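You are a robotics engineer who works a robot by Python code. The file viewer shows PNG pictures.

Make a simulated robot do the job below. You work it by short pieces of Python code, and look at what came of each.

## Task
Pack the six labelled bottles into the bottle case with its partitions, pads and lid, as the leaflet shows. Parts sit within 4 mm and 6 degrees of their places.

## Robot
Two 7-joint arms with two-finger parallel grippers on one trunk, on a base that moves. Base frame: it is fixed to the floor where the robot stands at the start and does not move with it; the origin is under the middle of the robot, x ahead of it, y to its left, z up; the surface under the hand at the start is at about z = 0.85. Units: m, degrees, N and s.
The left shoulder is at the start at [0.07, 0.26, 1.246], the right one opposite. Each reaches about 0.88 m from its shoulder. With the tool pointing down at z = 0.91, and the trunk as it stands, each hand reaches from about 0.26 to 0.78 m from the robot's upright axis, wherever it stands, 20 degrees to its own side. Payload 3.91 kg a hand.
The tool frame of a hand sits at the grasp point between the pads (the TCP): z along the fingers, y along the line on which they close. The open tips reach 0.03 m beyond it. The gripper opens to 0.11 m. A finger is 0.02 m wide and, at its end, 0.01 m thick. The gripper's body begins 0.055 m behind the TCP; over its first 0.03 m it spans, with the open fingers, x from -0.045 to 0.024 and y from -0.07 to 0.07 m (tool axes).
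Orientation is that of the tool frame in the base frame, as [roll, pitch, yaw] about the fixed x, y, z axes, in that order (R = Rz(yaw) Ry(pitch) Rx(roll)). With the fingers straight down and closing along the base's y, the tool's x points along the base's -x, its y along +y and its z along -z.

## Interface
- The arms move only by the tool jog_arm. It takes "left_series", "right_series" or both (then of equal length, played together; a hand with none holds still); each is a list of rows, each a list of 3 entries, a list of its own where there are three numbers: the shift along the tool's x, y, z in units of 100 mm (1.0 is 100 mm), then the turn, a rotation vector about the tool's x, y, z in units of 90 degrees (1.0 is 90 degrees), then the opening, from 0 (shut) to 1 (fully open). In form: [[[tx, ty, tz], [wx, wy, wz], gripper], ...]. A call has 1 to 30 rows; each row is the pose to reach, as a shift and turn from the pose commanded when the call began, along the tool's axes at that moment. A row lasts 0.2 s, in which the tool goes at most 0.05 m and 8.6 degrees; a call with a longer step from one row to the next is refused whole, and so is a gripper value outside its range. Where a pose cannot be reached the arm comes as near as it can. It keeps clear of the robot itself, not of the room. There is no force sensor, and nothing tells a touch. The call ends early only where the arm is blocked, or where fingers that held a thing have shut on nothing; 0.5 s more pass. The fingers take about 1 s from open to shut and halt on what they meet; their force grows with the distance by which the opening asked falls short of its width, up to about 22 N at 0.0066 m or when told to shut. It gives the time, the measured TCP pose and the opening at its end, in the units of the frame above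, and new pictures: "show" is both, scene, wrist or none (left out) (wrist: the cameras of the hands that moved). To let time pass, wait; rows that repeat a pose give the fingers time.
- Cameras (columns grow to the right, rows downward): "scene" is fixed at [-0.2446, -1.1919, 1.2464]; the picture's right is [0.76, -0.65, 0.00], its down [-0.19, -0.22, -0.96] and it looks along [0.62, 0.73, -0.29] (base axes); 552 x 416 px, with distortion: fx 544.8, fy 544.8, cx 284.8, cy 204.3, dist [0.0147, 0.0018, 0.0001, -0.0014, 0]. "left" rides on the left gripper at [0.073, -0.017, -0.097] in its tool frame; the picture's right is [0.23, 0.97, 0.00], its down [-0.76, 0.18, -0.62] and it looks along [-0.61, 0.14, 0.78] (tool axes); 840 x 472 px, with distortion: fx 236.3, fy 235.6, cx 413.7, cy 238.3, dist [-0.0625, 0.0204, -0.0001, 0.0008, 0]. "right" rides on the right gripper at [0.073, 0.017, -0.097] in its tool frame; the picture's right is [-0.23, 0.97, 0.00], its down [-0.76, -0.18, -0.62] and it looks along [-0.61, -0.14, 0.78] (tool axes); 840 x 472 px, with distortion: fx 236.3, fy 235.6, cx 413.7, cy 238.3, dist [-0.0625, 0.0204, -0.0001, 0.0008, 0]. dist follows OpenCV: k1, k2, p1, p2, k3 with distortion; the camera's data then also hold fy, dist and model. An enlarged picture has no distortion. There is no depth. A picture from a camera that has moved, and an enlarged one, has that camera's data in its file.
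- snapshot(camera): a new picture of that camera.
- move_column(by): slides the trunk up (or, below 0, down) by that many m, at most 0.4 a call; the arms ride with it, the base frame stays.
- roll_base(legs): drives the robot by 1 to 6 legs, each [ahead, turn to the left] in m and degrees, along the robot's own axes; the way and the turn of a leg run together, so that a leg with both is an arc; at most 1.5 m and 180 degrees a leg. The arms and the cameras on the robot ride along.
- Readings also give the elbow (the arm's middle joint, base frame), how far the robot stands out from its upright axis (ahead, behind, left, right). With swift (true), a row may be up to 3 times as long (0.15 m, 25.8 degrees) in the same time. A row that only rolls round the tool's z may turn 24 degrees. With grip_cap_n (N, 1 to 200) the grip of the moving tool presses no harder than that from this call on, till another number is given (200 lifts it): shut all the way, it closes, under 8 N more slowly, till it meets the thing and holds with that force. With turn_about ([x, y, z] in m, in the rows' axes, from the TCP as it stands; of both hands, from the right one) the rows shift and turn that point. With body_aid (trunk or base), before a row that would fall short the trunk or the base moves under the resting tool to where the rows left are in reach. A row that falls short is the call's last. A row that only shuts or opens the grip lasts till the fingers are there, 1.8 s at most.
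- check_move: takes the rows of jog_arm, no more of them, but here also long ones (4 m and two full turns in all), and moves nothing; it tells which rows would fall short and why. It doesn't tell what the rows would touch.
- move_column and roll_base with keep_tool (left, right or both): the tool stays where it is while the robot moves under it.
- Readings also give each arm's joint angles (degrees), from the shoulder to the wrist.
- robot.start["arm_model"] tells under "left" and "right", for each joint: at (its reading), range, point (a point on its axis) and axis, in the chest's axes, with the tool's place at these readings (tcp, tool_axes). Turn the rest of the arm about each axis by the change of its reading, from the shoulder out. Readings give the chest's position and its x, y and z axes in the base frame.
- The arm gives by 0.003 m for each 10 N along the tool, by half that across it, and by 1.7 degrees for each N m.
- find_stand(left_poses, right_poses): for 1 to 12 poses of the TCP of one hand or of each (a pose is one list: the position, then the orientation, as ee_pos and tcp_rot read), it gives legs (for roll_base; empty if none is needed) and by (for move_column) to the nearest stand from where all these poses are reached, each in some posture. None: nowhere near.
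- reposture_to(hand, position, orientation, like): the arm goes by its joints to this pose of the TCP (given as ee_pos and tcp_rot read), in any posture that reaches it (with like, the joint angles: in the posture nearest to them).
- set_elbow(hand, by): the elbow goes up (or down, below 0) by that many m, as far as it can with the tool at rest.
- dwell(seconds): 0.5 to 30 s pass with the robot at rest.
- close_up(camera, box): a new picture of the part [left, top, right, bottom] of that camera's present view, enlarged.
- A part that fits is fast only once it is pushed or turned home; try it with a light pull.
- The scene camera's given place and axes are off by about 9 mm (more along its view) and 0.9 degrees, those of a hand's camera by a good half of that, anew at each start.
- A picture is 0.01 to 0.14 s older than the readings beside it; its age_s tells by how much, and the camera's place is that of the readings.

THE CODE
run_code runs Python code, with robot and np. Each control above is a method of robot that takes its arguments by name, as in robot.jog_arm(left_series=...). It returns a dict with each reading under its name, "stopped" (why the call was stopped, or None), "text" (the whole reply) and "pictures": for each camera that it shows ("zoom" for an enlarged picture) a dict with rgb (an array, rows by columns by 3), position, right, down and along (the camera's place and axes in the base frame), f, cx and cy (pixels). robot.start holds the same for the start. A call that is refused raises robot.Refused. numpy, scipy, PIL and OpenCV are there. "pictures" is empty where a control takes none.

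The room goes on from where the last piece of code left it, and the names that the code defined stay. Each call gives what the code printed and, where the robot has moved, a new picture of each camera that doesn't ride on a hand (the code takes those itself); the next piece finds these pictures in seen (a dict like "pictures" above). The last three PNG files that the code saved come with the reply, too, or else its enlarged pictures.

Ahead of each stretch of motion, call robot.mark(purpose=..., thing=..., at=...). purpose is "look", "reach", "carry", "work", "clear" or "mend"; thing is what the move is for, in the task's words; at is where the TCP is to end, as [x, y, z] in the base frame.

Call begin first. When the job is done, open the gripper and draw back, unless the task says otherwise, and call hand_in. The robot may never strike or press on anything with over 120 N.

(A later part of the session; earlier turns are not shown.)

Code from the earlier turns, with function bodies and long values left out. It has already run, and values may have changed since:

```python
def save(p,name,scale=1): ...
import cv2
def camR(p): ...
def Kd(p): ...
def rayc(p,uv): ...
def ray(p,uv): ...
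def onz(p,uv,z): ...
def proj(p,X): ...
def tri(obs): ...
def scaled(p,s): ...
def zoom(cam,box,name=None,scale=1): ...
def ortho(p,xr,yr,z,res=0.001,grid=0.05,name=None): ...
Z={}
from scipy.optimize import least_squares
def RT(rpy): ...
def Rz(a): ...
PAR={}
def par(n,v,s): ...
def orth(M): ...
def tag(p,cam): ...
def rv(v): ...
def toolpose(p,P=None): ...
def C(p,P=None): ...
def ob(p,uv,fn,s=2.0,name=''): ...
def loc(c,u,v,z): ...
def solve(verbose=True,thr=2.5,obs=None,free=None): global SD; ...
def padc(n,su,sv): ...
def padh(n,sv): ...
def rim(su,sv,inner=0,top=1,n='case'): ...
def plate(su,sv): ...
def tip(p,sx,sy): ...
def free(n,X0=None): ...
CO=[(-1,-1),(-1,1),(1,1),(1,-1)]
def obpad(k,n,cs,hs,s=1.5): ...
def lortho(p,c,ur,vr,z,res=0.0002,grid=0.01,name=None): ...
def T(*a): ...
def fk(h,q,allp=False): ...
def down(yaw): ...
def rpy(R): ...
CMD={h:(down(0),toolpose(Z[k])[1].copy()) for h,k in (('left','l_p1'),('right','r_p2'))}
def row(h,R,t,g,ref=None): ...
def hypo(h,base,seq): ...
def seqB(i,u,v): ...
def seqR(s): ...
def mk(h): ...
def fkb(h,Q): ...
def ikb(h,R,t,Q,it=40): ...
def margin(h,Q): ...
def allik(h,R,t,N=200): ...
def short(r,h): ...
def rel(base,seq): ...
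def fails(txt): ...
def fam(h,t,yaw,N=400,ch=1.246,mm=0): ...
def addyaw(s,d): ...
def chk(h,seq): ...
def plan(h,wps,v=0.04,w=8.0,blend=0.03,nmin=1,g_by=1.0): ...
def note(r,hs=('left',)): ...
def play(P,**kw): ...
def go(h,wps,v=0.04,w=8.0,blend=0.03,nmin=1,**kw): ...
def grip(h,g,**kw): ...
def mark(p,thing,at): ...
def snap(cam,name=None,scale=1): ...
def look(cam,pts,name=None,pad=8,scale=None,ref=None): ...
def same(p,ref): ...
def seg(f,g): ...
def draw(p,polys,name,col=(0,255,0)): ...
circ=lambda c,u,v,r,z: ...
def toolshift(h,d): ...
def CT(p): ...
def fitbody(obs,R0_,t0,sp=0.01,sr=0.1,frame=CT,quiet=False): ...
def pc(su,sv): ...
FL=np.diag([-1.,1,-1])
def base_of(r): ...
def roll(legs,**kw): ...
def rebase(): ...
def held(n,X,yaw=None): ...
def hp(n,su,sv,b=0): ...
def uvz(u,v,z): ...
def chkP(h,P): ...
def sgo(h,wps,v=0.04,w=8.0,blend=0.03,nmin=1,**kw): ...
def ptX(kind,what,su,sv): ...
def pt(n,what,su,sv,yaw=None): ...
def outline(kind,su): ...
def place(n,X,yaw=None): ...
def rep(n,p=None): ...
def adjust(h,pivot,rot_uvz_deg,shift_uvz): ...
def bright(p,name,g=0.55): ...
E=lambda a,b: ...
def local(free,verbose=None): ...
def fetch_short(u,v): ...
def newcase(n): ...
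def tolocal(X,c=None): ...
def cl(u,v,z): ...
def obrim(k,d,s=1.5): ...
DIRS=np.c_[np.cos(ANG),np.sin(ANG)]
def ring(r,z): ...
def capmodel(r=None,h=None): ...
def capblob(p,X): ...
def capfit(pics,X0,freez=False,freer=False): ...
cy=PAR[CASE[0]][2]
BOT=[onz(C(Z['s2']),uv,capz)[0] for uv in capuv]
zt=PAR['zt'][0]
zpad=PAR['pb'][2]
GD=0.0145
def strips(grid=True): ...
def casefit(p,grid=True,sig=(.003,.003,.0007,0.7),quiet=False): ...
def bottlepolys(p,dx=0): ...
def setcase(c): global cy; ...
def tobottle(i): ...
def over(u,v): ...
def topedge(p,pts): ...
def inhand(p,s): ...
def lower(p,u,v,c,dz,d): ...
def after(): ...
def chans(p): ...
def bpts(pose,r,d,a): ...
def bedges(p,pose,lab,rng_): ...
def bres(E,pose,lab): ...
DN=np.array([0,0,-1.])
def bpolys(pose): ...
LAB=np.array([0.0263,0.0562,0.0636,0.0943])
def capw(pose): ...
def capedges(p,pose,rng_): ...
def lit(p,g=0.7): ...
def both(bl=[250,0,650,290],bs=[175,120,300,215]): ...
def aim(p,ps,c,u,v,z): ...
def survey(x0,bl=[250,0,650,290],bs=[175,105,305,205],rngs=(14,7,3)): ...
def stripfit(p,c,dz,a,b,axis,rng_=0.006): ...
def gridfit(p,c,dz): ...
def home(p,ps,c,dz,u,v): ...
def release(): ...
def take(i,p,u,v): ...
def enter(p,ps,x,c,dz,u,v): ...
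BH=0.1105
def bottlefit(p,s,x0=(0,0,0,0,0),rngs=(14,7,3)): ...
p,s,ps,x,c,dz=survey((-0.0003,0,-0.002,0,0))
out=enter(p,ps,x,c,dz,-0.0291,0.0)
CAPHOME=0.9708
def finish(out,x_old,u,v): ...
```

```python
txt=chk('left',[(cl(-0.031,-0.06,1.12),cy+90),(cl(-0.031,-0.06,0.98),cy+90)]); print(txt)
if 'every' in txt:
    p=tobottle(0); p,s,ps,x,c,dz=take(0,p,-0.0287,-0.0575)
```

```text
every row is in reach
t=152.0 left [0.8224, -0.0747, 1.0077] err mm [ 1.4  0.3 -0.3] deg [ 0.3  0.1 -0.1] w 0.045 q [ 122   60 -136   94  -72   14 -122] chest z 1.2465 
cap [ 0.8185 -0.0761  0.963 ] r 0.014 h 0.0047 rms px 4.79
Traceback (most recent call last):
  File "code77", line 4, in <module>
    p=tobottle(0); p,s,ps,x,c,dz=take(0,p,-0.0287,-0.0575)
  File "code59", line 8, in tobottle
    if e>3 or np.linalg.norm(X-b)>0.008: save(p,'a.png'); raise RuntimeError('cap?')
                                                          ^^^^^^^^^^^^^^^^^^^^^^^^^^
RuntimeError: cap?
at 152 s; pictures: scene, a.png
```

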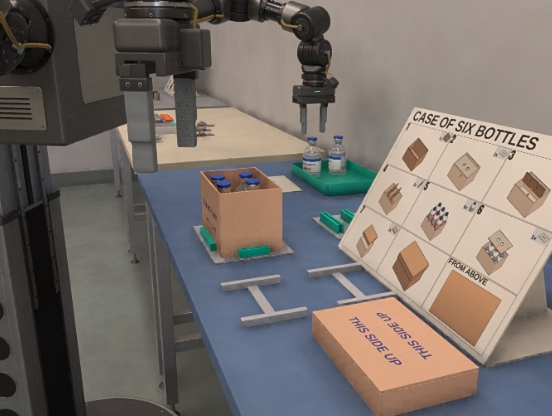

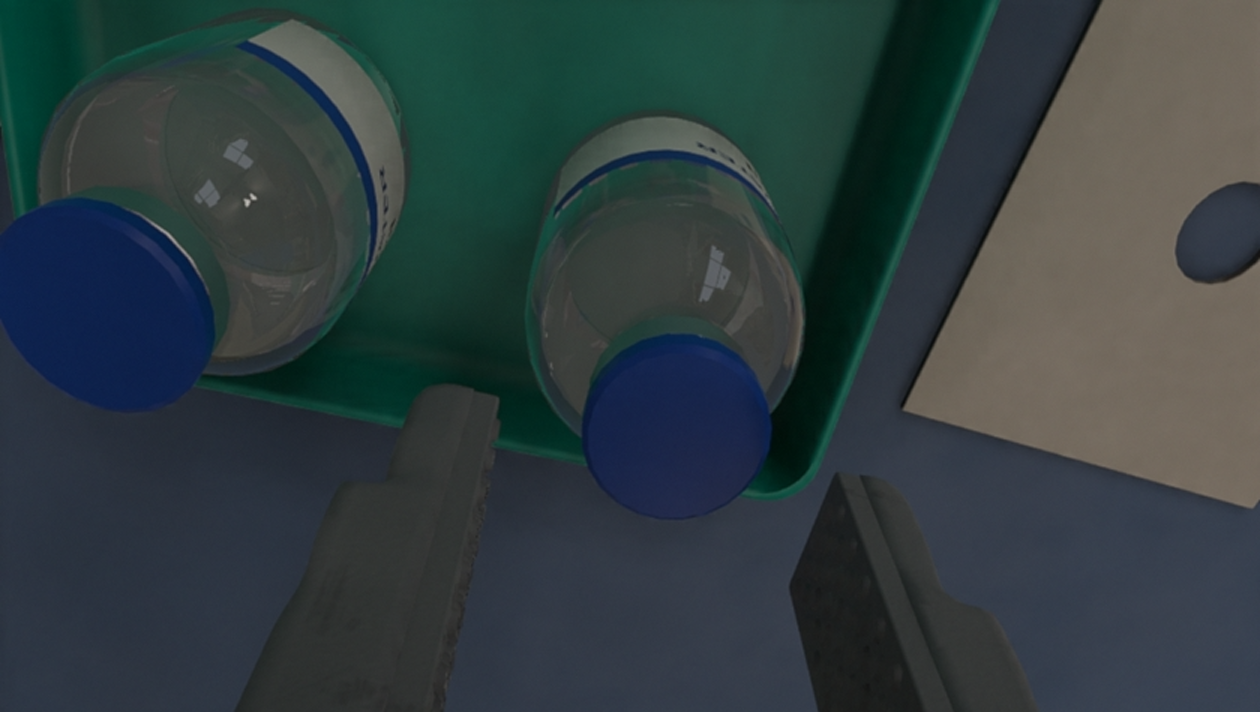

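```python
def capblob(p,X):
    im=cv2.GaussianBlur(p['rgb'],(0,0),1).astype(float); s=(im[...,2]-im[...,0]*0.5-im[...,1]*0.5)/(im.sum(2)+30)
    m=(s>0.135).astype(np.uint8); q=C(p); uv=proj(q,X)[0]; rad=p['f']*0.014/np.linalg.norm(X-q['position'])
    k=max(3,int(rad*0.6))|1; m=cv2.morphologyEx(m,cv2.MORPH_OPEN,cv2.getStructuringElement(cv2.MORPH_ELLIPSE,(k,k)))
    n,lab,st,cen=cv2.connectedComponentsWithStats(m); i=1+np.argmin(np.linalg.norm(cen[1:]-uv,axis=1))
    yy,xx=np.nonzero(lab==i); return (np.c_[xx,yy]@DIRS.T).max(0)+0.5
b=BOT[0]; p=look('left',[b+[a*.05,c_*.05,z] for a,c_ in CO for z in (0,-0.06)])
X,e=capfit([p],b); X3,e3=capfit([p],BOT[3])
if e<3:
    BOT[0]=X
    if e3<3: BOT[3]=X3
    p,s,ps,x,c,dz=take(0,p,-0.0287,-0.0575)
```

```text
cap [ 0.8185 -0.076   0.963 ] r 0.014 h 0.0047 rms px 2.93
cap [ 0.8959 -0.1053  0.963 ] r 0.014 h 0.0047 rms px 3.22
t=153.2 left [0.8185, -0.0758, 0.9771] err mm [ 1.5  0.2 -0.3] deg [ 0.1 -0.3 -0.1] w 0.0378 q [ 115   61 -131   95  -70   10 -120] chest z 1.2476 
t=154.3 left [0.8186, -0.076, 0.977] err mm [ 1.6 -0.  -0.4] deg [ 0.  -0.2 -0.1] w 0.0273 q [ 115   61 -131   95  -70   10 -121] chest z 1.2476 
t=159.7 left [0.3137, -0.3981, 1.1071] err mm [ 1.1 -0.   1.2] deg [-0.1  0.  -0.1] w 0.0272 q [ 122  -10 -102  102  -66   27  -37] chest z 1.2458 
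in hand mm [-0.12 -0.23 -2.86] tilt deg [ 0.07 -0.28] scene px [-1.8  0.6] [(33, 0.0), (29, -0.3), (33, -0.3), (10, 0.1), (47, -0.3), (47, -0.3), (47, 0.7), (6, -0.4)]
casefit mm [-1.24 -0.49 -0.23] yaw -0.69 inliers 259 of 289
top [-0.0239 -0.0545  1.095 ] foot [-0.0233 -0.0547  0.9845] foot over pad mm 125.4 tcp-cmd [0.2 0.2 0.7]
t=161.3 left [0.3112, -0.3976, 1.0561] err mm [ 1.2 -0.1  0.3] deg [-0.2 -0.2 -0.1] w 0.0272 q [ 117  -12 -106  103  -63   21  -36] chest z 1.2455 
in hand mm [-0.44 -0.21 -2.2 ] tilt deg [ 0.18 -0.18] scene px [1.3 2.4] [(33, 0.0), (31, -0.5), (3, 0.0), (10, -0.1), (47, -0.0), (47, -0.0), (7, -1.5)]
casefit mm [-0.71  1.33  0.72] yaw -0.04 inliers 218 of 241
top [-0.0256 -0.0555  1.0435] foot [-0.0252 -0.0559  0.933 ] foot over pad mm 72.9 tcp-cmd [0.4 0.6 0.1]
  partition +v offset mm at cells: minus side 0.3, middle -0.0, plus side -0.4  (score 0.01)
  partition -v offset mm at cells: minus side -0.5, middle -0.5, plus side -0.6  (score 0.15)
  partition long offset mm at cells: minus side -0.4, middle 2.3, plus side 5.0  (score 0.07)
at 161 s; pictures: scene, a.png, b.png
```

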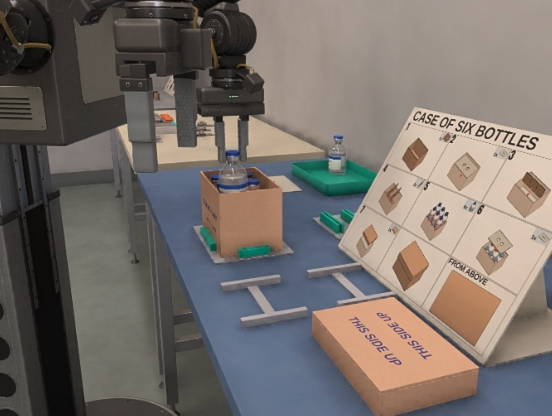

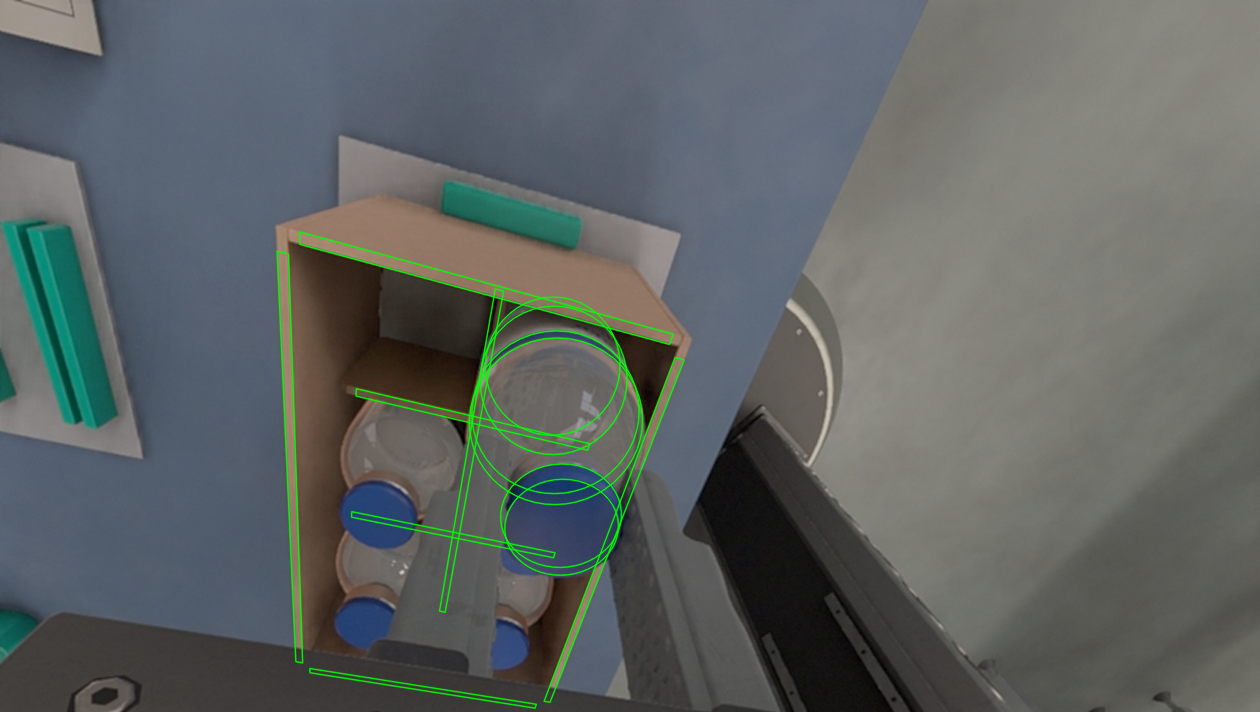

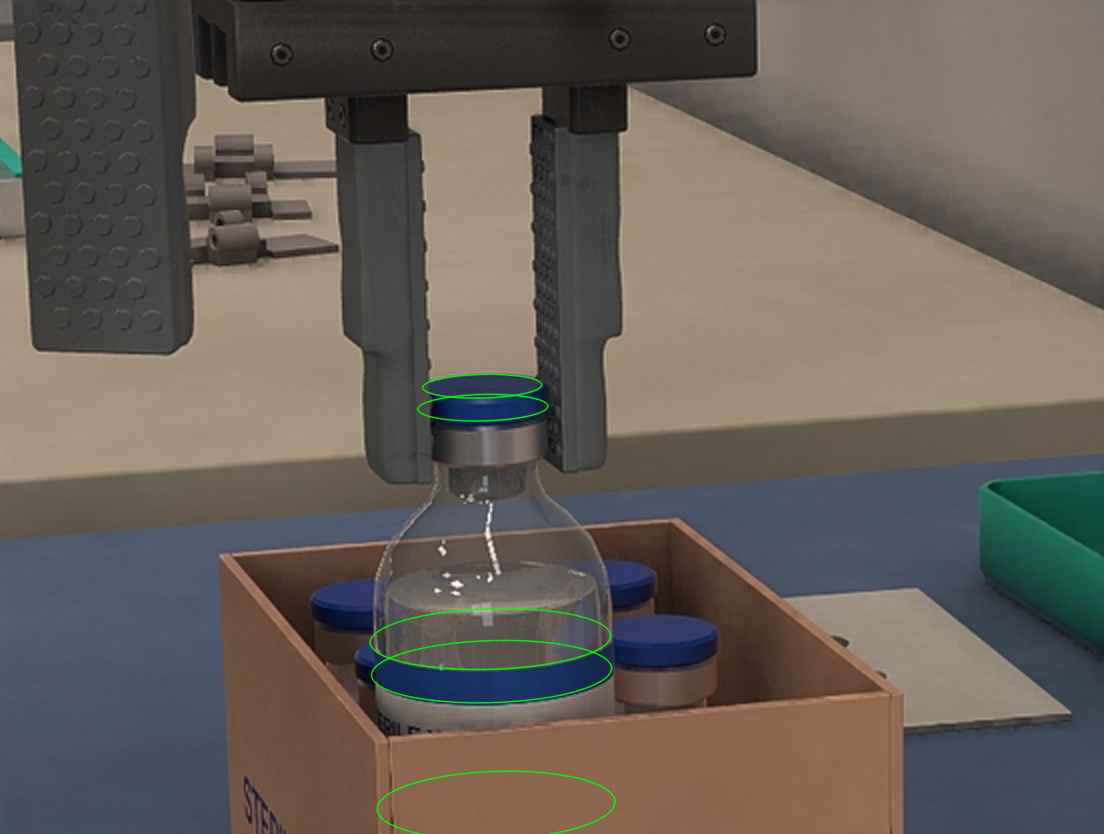

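```python
out=enter(p,ps,x,c,dz,-0.0301,-0.0582); print(finish(out,x,-0.0283,-0.0575))
```

```text
t=162.5 left [0.307, -0.3987, 1.0493] err mm [ 2.2 -0.5 -0.7] deg [-0.1  0.1 -0.1] w 0.0272 q [ 117  -13 -106  102  -62   21  -35] chest z 1.2456 
in hand mm [-0.6  -0.08 -1.91] tilt deg [ 0.52 -0.13] scene px [-2.4  1.8] [(28, 0.1), (25, -0.5), (8, -0.1), (20, -0.0), (20, -0.5), (5, -1.0)]
casefit mm [ 0.97 -0.54  0.83] yaw -0.04 inliers 217 of 248
top [-0.0304 -0.058   1.0374] foot [-0.0307 -0.0587  0.9269] foot over pad mm 66.7 tcp-cmd [ 1.3  0.1 -0.1]
  partition +v offset mm at cells: minus side 3.6, middle 1.4, plus side -0.9  (score 0.03)
  partition -v offset mm at cells: minus side -0.7, middle -0.6, plus side -0.5  (score 0.18)
  partition long offset mm at cells: minus side -1.2, middle -0.2, plus side 0.7  (score 0.11)
to go 0.06656531402446364
t=164.5 left [0.308, -0.3992, 0.9834] err mm [ 0.9 -0.9 -0.1] deg [-0.   0.  -0.1] w 0.0272 q [ 109  -15 -112  101  -60   14  -36] chest z 1.2456 
casefit mm [-0.05  0.03 -0.  ] yaw 0.14 inliers 150 of 176
cap top [-0.0279 -0.0572  0.971 ] over pad 0.11167487703770204
  partition +v offset mm at cells: minus side -6.0, middle -6.0, plus side -6.0  (score 0.07)
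  partition -v offset mm at cells: minus side -0.3, middle -0.3, plus side -0.4  (score 0.11)
  partition long offset mm at cells: minus side 0.3, middle 0.9, plus side 1.4  (score 0.07)
t=165.5 left [0.3077, -0.3995, 0.9832] err mm [ 0.6 -1.2 -0.3] deg [-0.   0.  -0.1] w 0.032 q [ 109  -15 -112  101  -60   14  -36] chest z 1.2456 
t=166.7 left [0.3083, -0.3992, 1.0255] err mm [ 1.2 -0.9  0.5] deg [-0.   0.  -0.1] w 0.032 q [ 114  -14 -108  102  -62   18  -36] chest z 1.2455 
True
at 167 s; pictures: scene, a.png, b.png
```

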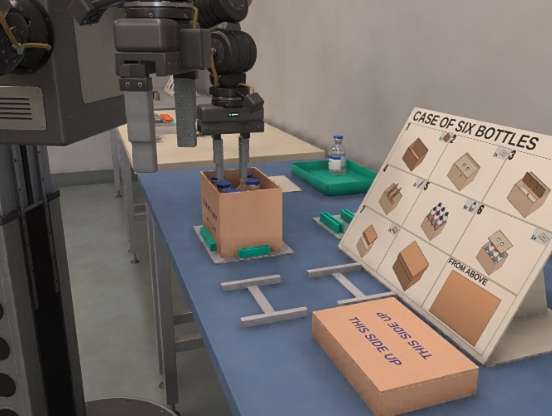

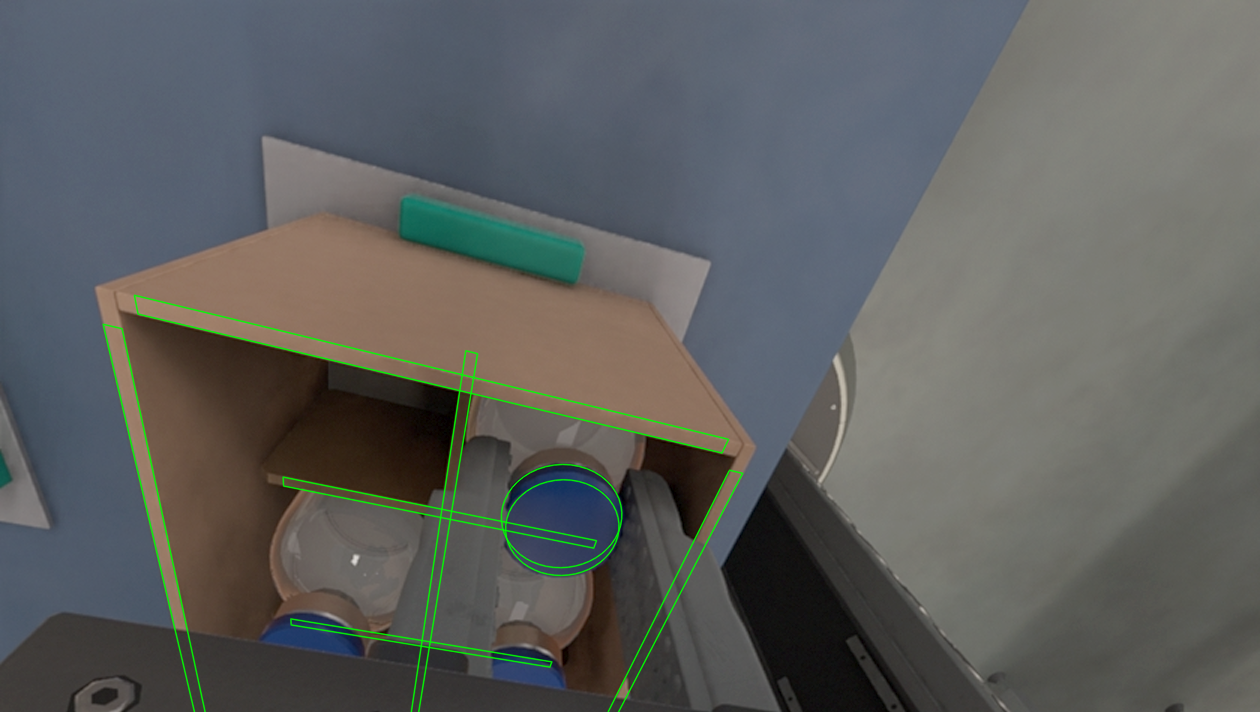

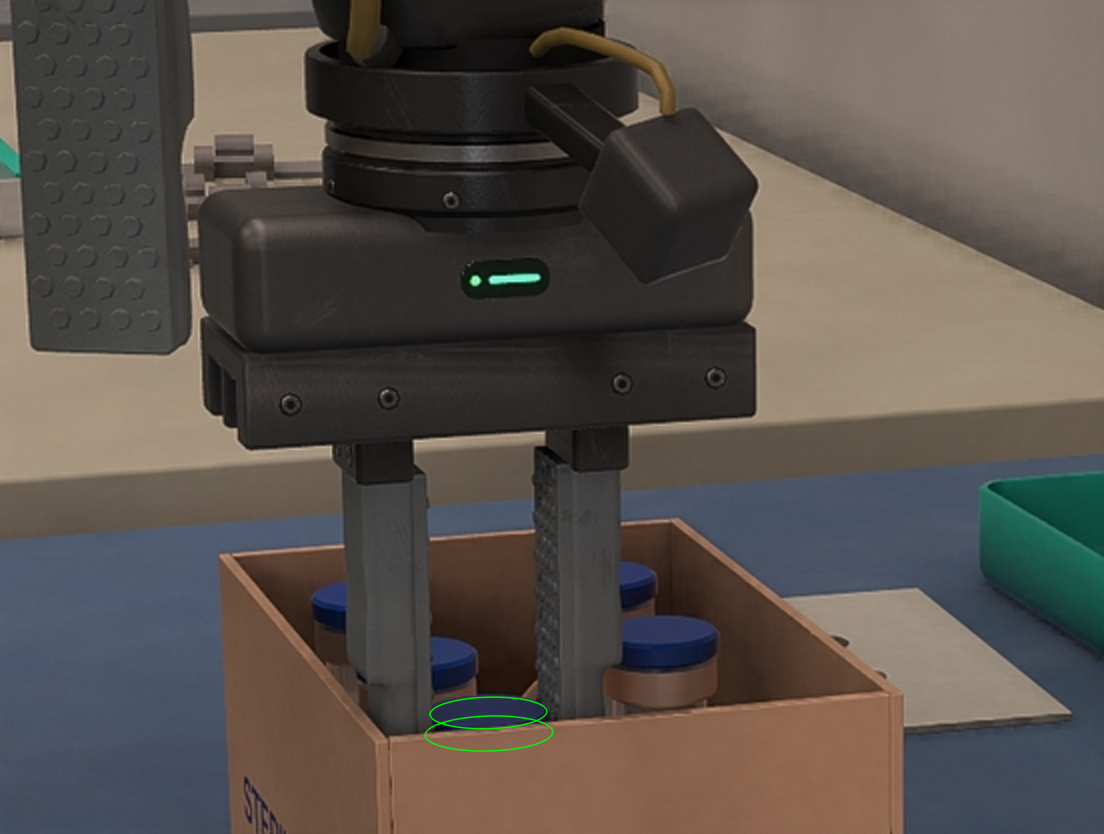

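```python
BOT[3]=X3
def tobottle(i):
    b=BOT[i]; t0=CMD['left'][1]
    mark('reach','bottle',b+[0,0,GD])
    sgo('left',[(np.r_[t0[:2],1.035],),(b+[0,0,0.072],cy+90,0.046/0.11),(b+[0,0,0.045],)],v=0.04,blend=0.012)
    p=look('left',[b+[a*.04,c*.04,z] for a,c in CO for z in (0,-0.06)])
    X,e=capfit([p],b)
    if e>5 or np.linalg.norm(X-b)>0.004: save(p,'a.png'); raise RuntimeError('cap?')
    BOT[i]=X+[0,0,0.0015]; return p
p=tobottle(3); p,s,ps,x,c,dz=take(3,p,0.0287,-0.0575)
```

```text
t=171.0 left [0.8948, -0.1055, 1.0083] err mm [-1.1 -0.2  0.3] deg [-0.1  0.1 -0.2] w 0.044 q [ 114   50 -135   69  -70   23 -135] chest z 1.2455 
cap [ 0.8957 -0.1047  0.963 ] r 0.014 h 0.0047 rms px 2.87
t=172.3 left [0.8966, -0.1054, 0.9794] err mm [-0.4  0.   0.4] deg [-0.1  0.1 -0. ] w 0.0382 q [ 110   50 -135   69  -67   22 -135] chest z 1.2455 
t=173.0 left [0.8965, -0.1055, 0.9792] err mm [-0.5 -0.1  0.2] deg [-0.1  0.1 -0. ] w 0.0272 q [ 110   50 -135   68  -67   22 -135] chest z 1.2455 
t=179.1 left [0.3615, -0.4147, 1.107] err mm [1.6 1.7 1.1] deg [ 0.  0. -0.] w 0.0272 q [ 120   -7 -104   97  -69   27  -47] chest z 1.2458 
in hand mm [0.62 0.02 0.17] tilt deg [-0.09 -0.02] scene px [-0.7  1.6] [(10, 0.2), (10, -0.0), (10, -0.5), (10, -0.7), (28, -0.3), (28, -0.2), (28, 0.5), (5, -1.7)]
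casefit mm [0.29 0.64 0.02] yaw -0.02 inliers 240 of 278
top [ 0.0267 -0.0543  1.0918] foot [ 0.0267 -0.0541  0.9813] foot over pad mm 121.9 tcp-cmd [0.8 1.9 0.5]
t=180.5 left [0.3597, -0.4177, 1.0601] err mm [ 0.5 -0.9  0.8] deg [ 0.1 -0.  -0. ] w 0.0272 q [ 115   -8 -107   98  -66   22  -46] chest z 1.2463 
in hand mm [0.71 0.06 0.06] tilt deg [-0.23  0.01] scene px [-2.1  1.7] [(10, 0.0), (10, -0.1), (2, -1.2), (9, -0.2), (28, -0.0), (28, -0.1), (9, -1.6)]
casefit mm [ 0.26 -0.8   0.24] yaw -0.11 inliers 159 of 195
top [ 0.0262 -0.0562  1.0457] foot [ 0.0263 -0.0555  0.9352] foot over pad mm 75.6 tcp-cmd [ 1.  -0.1  1. ]
  partition +v offset mm at cells: minus side 1.4, middle -1.3, plus side -4.0  (score 0.02)
  partition -v offset mm at cells: minus side -0.5, middle -2.5, plus side -4.5  (score 0.07)
  partition long offset mm at cells: minus side 0.7, middle 0.5, plus side 0.3  (score 0.10)
at 181 s; pictures: scene, a.png, b.png
```

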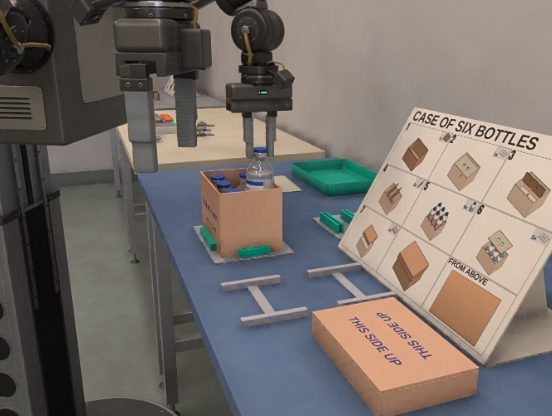

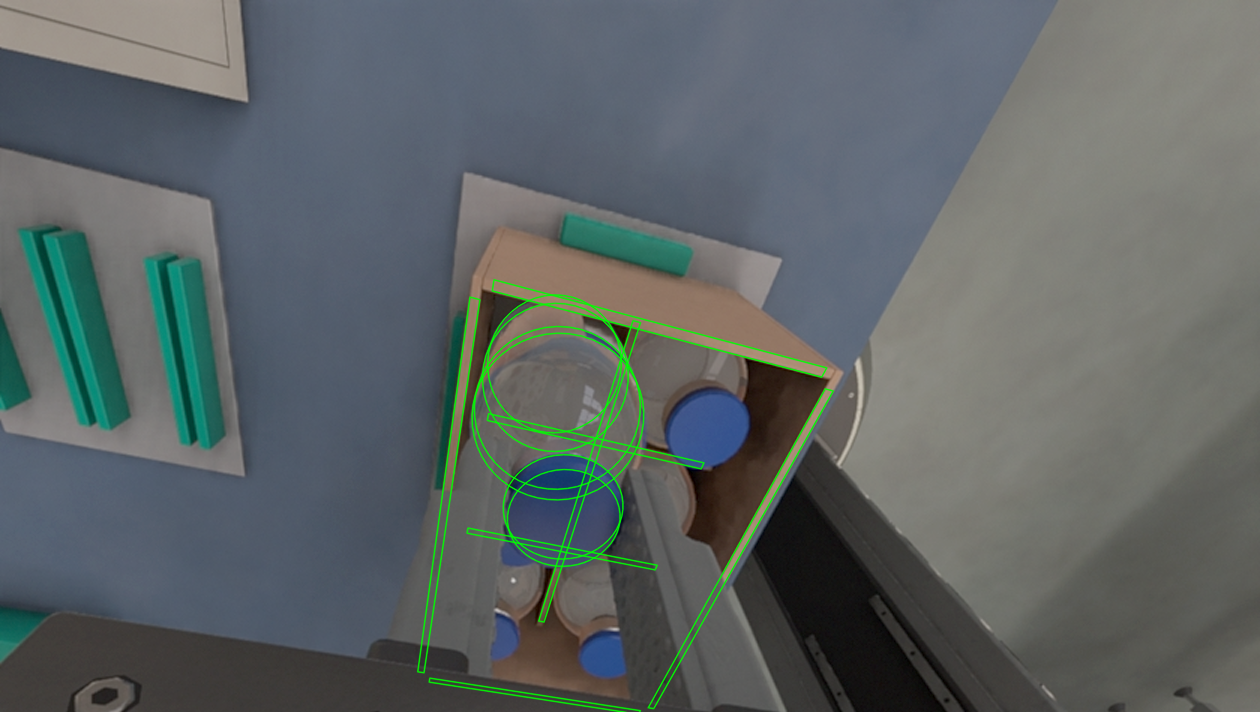

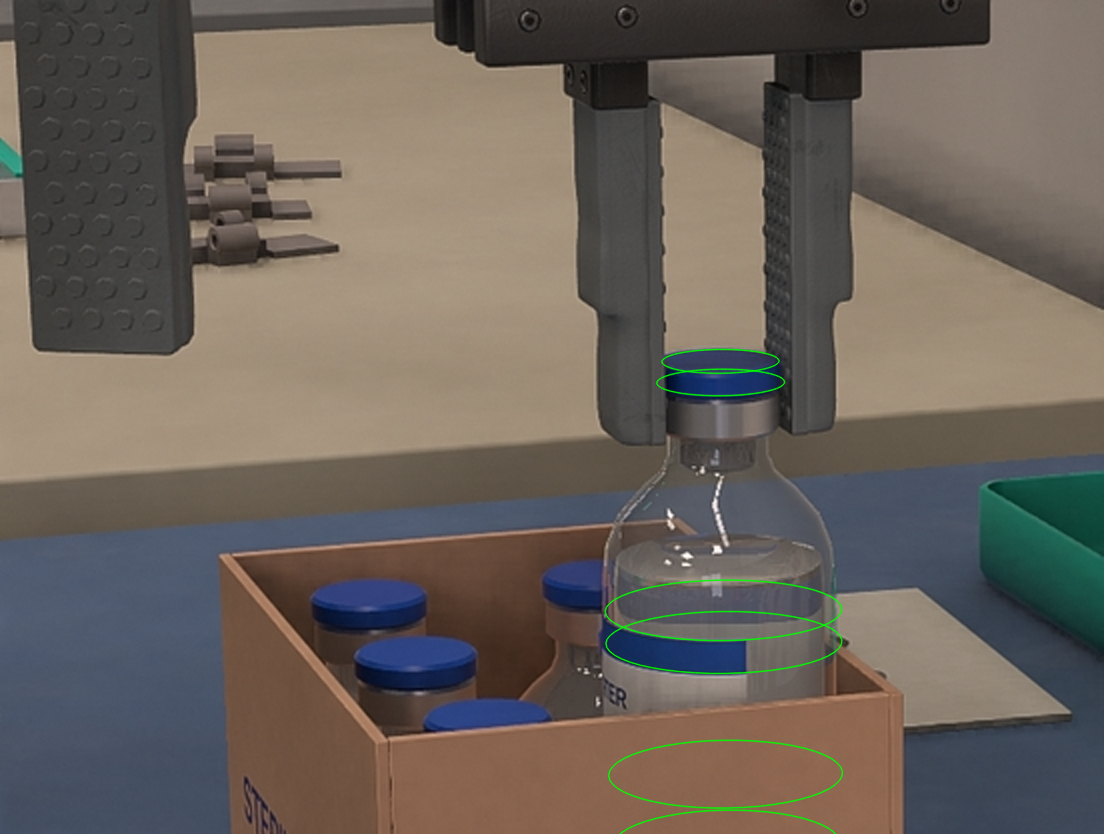

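```python
out=enter(p,ps,x,c,dz,0.0303,-0.0583); print(finish(out,x,0.0286,-0.0575))
```

```text
t=181.6 left [0.3627, -0.42, 1.0521] err mm [0.4 0.2 1.2] deg [0.2 0.3 0.1] w 0.0272 q [ 114   -8 -108   97  -66   21  -47] chest z 1.2463 
in hand mm [ 0.81  0.05 -0.15] tilt deg [-0.12  0.  ] scene px [-1.3  1.9] [(4, -0.2), (4, -0.2), (8, 0.0), (17, -0.1), (17, -0.2), (7, -1.4)]
casefit mm [-0.01 -0.23  0.85] yaw -0.01 inliers 181 of 222
top [ 0.03   -0.0578  1.0372] foot [ 0.0291 -0.0583  0.9267] foot over pad mm 66.5 tcp-cmd [0.8 0.3 0.7]
  partition +v offset mm at cells: minus side -0.9, middle 0.5, plus side 1.8  (score 0.08)
  partition -v offset mm at cells: minus side -0.8, middle 0.5, plus side 1.7  (score 0.10)
  partition long offset mm at cells: minus side -0.4, middle -0.2, plus side -0.1  (score 0.13)
to go 0.06643689090934701
t=184.2 left [0.3613, -0.4192, 0.9853] err mm [-0.3  0.1  0.9] deg [ 0.1 -0.1 -0. ] w 0.0272 q [ 107   -9 -112   96  -63   14  -47] chest z 1.2463 
casefit mm [-0.88 -0.68  0.47] yaw -0.0 inliers 164 of 193
cap top [ 0.0286 -0.0571  0.9706] over pad 0.11075989535909057
  partition +v offset mm at cells: minus side -0.7, middle 0.1, plus side 0.8  (score 0.10)
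  partition -v offset mm at cells: minus side 3.8, middle 0.9, plus side -2.0  (score 0.03)
  partition long offset mm at cells: minus side 0.5, middle 0.2, plus side -0.1  (score 0.18)
t=185.0 left [0.3609, -0.4194, 0.985] err mm [-0.7 -0.1  0.6] deg [ 0.  -0.1 -0. ] w 0.0321 q [ 107  -10 -112   96  -63   14  -47] chest z 1.2463 
t=186.1 left [0.3614, -0.4191, 1.0253] err mm [-0.2  0.2  0.3] deg [ 0.  -0.1 -0. ] w 0.0321 q [ 111   -8 -109   97  -65   18  -46] chest z 1.2463 
True
at 186 s; pictures: scene, a.png, b.png
```

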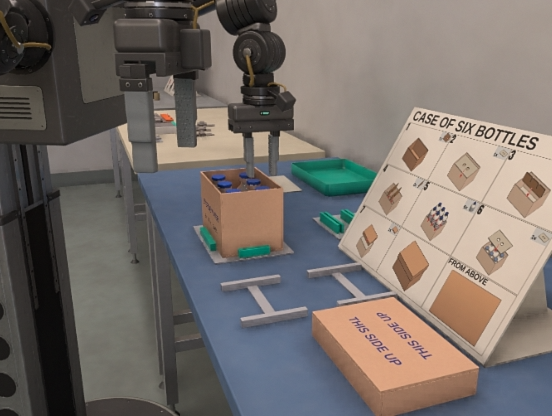

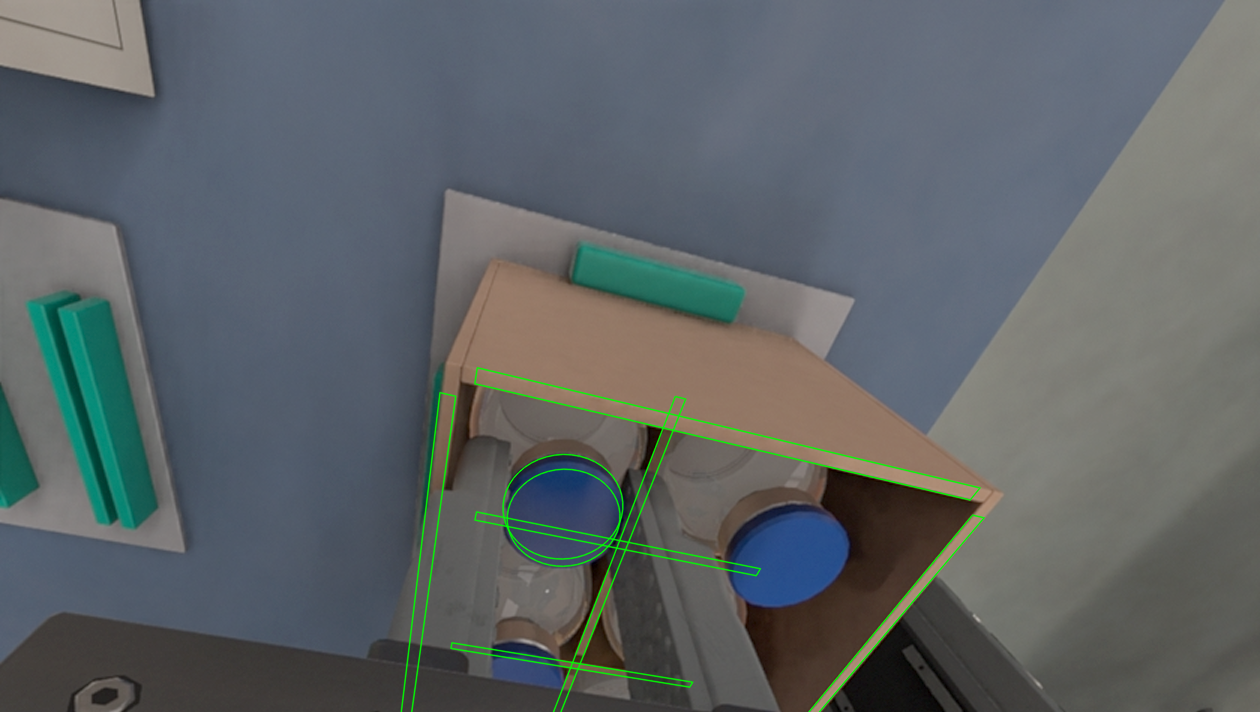

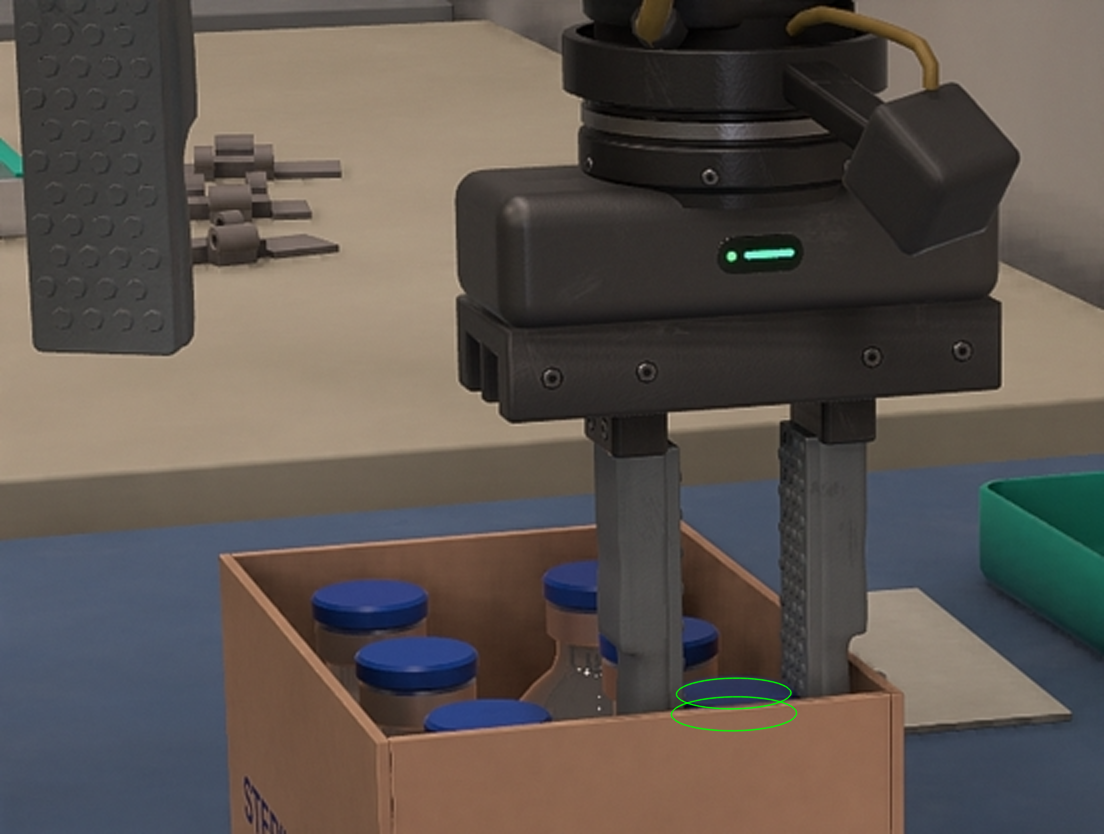

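```python
p=tag(zoom('left',[320,90,600,300],None,1.5),'left'); c,dz,polys=casefit(p,False); setcase(c)
draw(lit(p),polys+[ring(.013,0)+cl(u,v,CAPHOME) for u in (-.0287,.0287) for v in (-.0575,0,.0575)],'c.png')
p2=PAR['p2']; tgt=loc(p2,0,0,zt+0.0025+0.03+0.012)
print(chk('left',[(loc(p2,0,0,1.0),p2[2]+180),(loc(p2,0,0,0.875),p2[2]+180),(loc(p2,0,0,1.03),p2[2]+180),(cl(0,0,1.03),cy+180),(cl(0,0,0.995),cy+180)]))
mark('reach','top pad',tgt)
sgo('left',[(loc(p2,-0.05,-0.07,1.03),p2[2]+165,0.033/0.11),(loc(p2,0,0,0.96),p2[2]+180),(tgt,)],v=0.04,blend=0.04)
Z['A1']=look('left',[loc(p2,a*.055,b*.084,zt) for a,b in CO],'a.png')
Z['A2']=look('left',[loc(p2,a*.018,b*.04,zt+z) for a,b in CO for z in (0,.02)],'b.png')
```

```text
casefit mm [1.53 0.08 0.66] yaw 0.72 inliers 122 of 136
every row is in reach
t=189.8 left [0.6774, -0.0752, 0.8941] err mm [1.2 0.4 0. ] deg [0.  0.1 0.1] w 0.0321 q [  99   63 -123  122  -66  -10   -9] chest z 1.2469
at 190 s; pictures: scene, c.png, a.png, b.png
```

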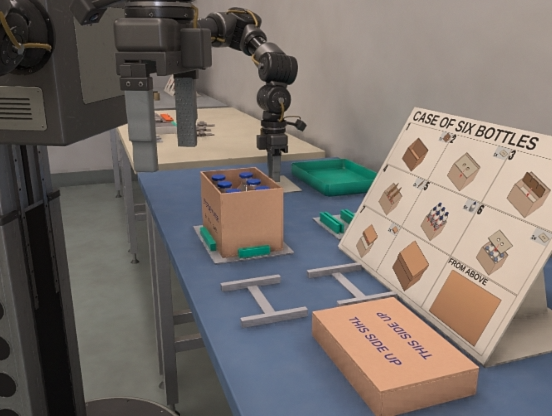

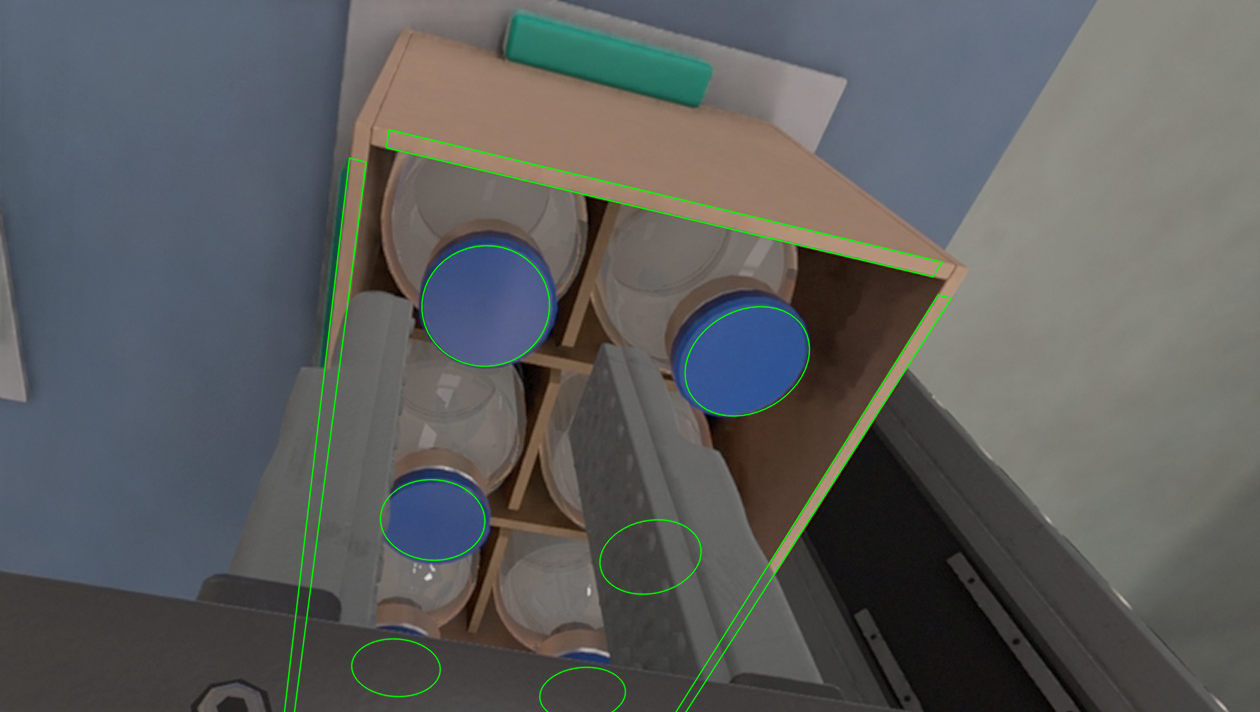

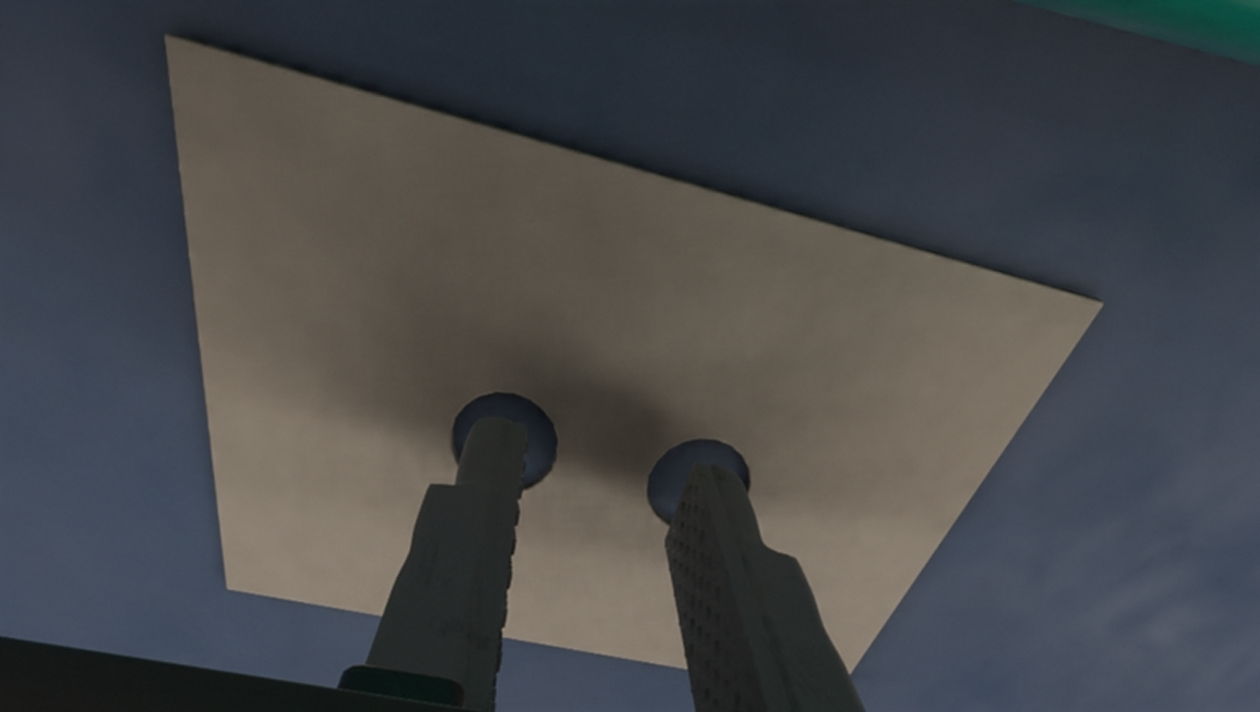

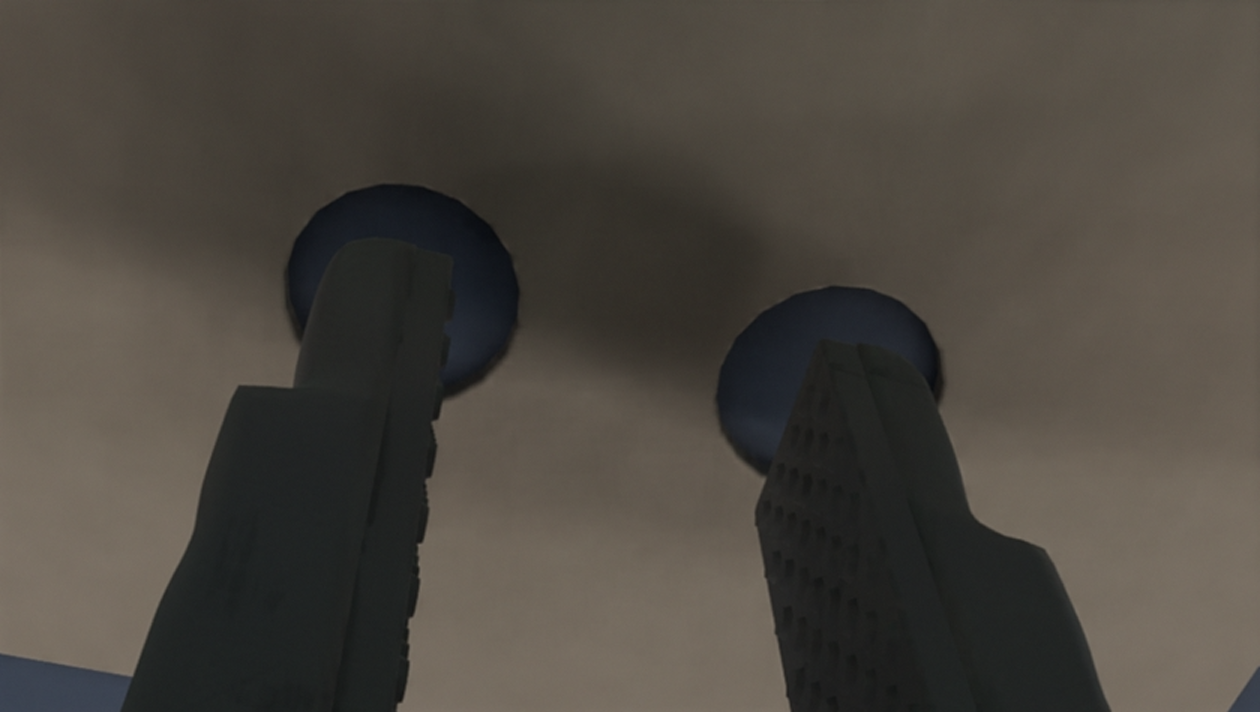

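```python
Rp,tp=fitbody([('A1',(165,36),pc(-1,-1)),('A1',(1104,304),pc(-1,1)),('A1',(227,589),pc(1,-1)),('A1',[(852,672)],E((-1,1),(1,1))),('A1',[(684,668),(506,638)],E((1,-1),(1,1)))],FL,np.array([0,0,0.042]),sr=0.005)
R1,t1=fitbody([('b1',(138.5,26.5),pc(-1,-1)),('b1',(1118,304),pc(-1,1)),('b1',(225,592),pc(1,-1)),('b1',[(856,665)],[pc(-1,1),pc(1,1)]),('b1',[(690,667),(510,638)],[pc(1,-1),pc(1,1)])],FL,np.array([0,0,0.0275]),sr=0.005)
if np.abs(tp[:2]).max()<0.003:
    D=tp[2]-t1[2]; tgt=toolshift('left',[tp[0],tp[1],D])
    mark('reach','top pad',tgt)
    go('left',[(toolshift('left',[tp[0],tp[1],0.005]),),(tgt,)],v=0.004,blend=0.002)
    Z['B1']=look('left',[loc(p2,a*.055,b*.084,zt) for a,b in CO],'a.png')
    Z['B2']=look('left',[loc(p2,a*.018,b*.04,zt+z) for a,b in CO for z in (0,.01)],'b.png')
```

```text
t mm [-1.25  1.33 41.97] rot deg [-0.02  0.1   0.11] sd [0.14 0.23 0.22] [0.23 0.19 0.09] res px [ 0.2  0.  -0.1 -0.5 -0.   0.2 -0.1 -0.7  0.2]
t mm [ 0.03  0.1  27.9 ] rot deg [ 0.12 -0.12  0.02] sd [0.13 0.24 0.2 ] [0.22 0.18 0.09] res px [-0.1  0.4  0.4 -0.  -0.2 -0.7 -0.3 -0.3  0.1]
t=191.1 left [0.6754, -0.0766, 0.8799] err mm [ 0.9 -0.3 -0.1] deg [ 0.  -0.   0.1] w 0.0321 q [  96   62 -123  121  -64  -11  -10] chest z 1.2468
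at 191 s; pictures: scene, a.png, b.png
```

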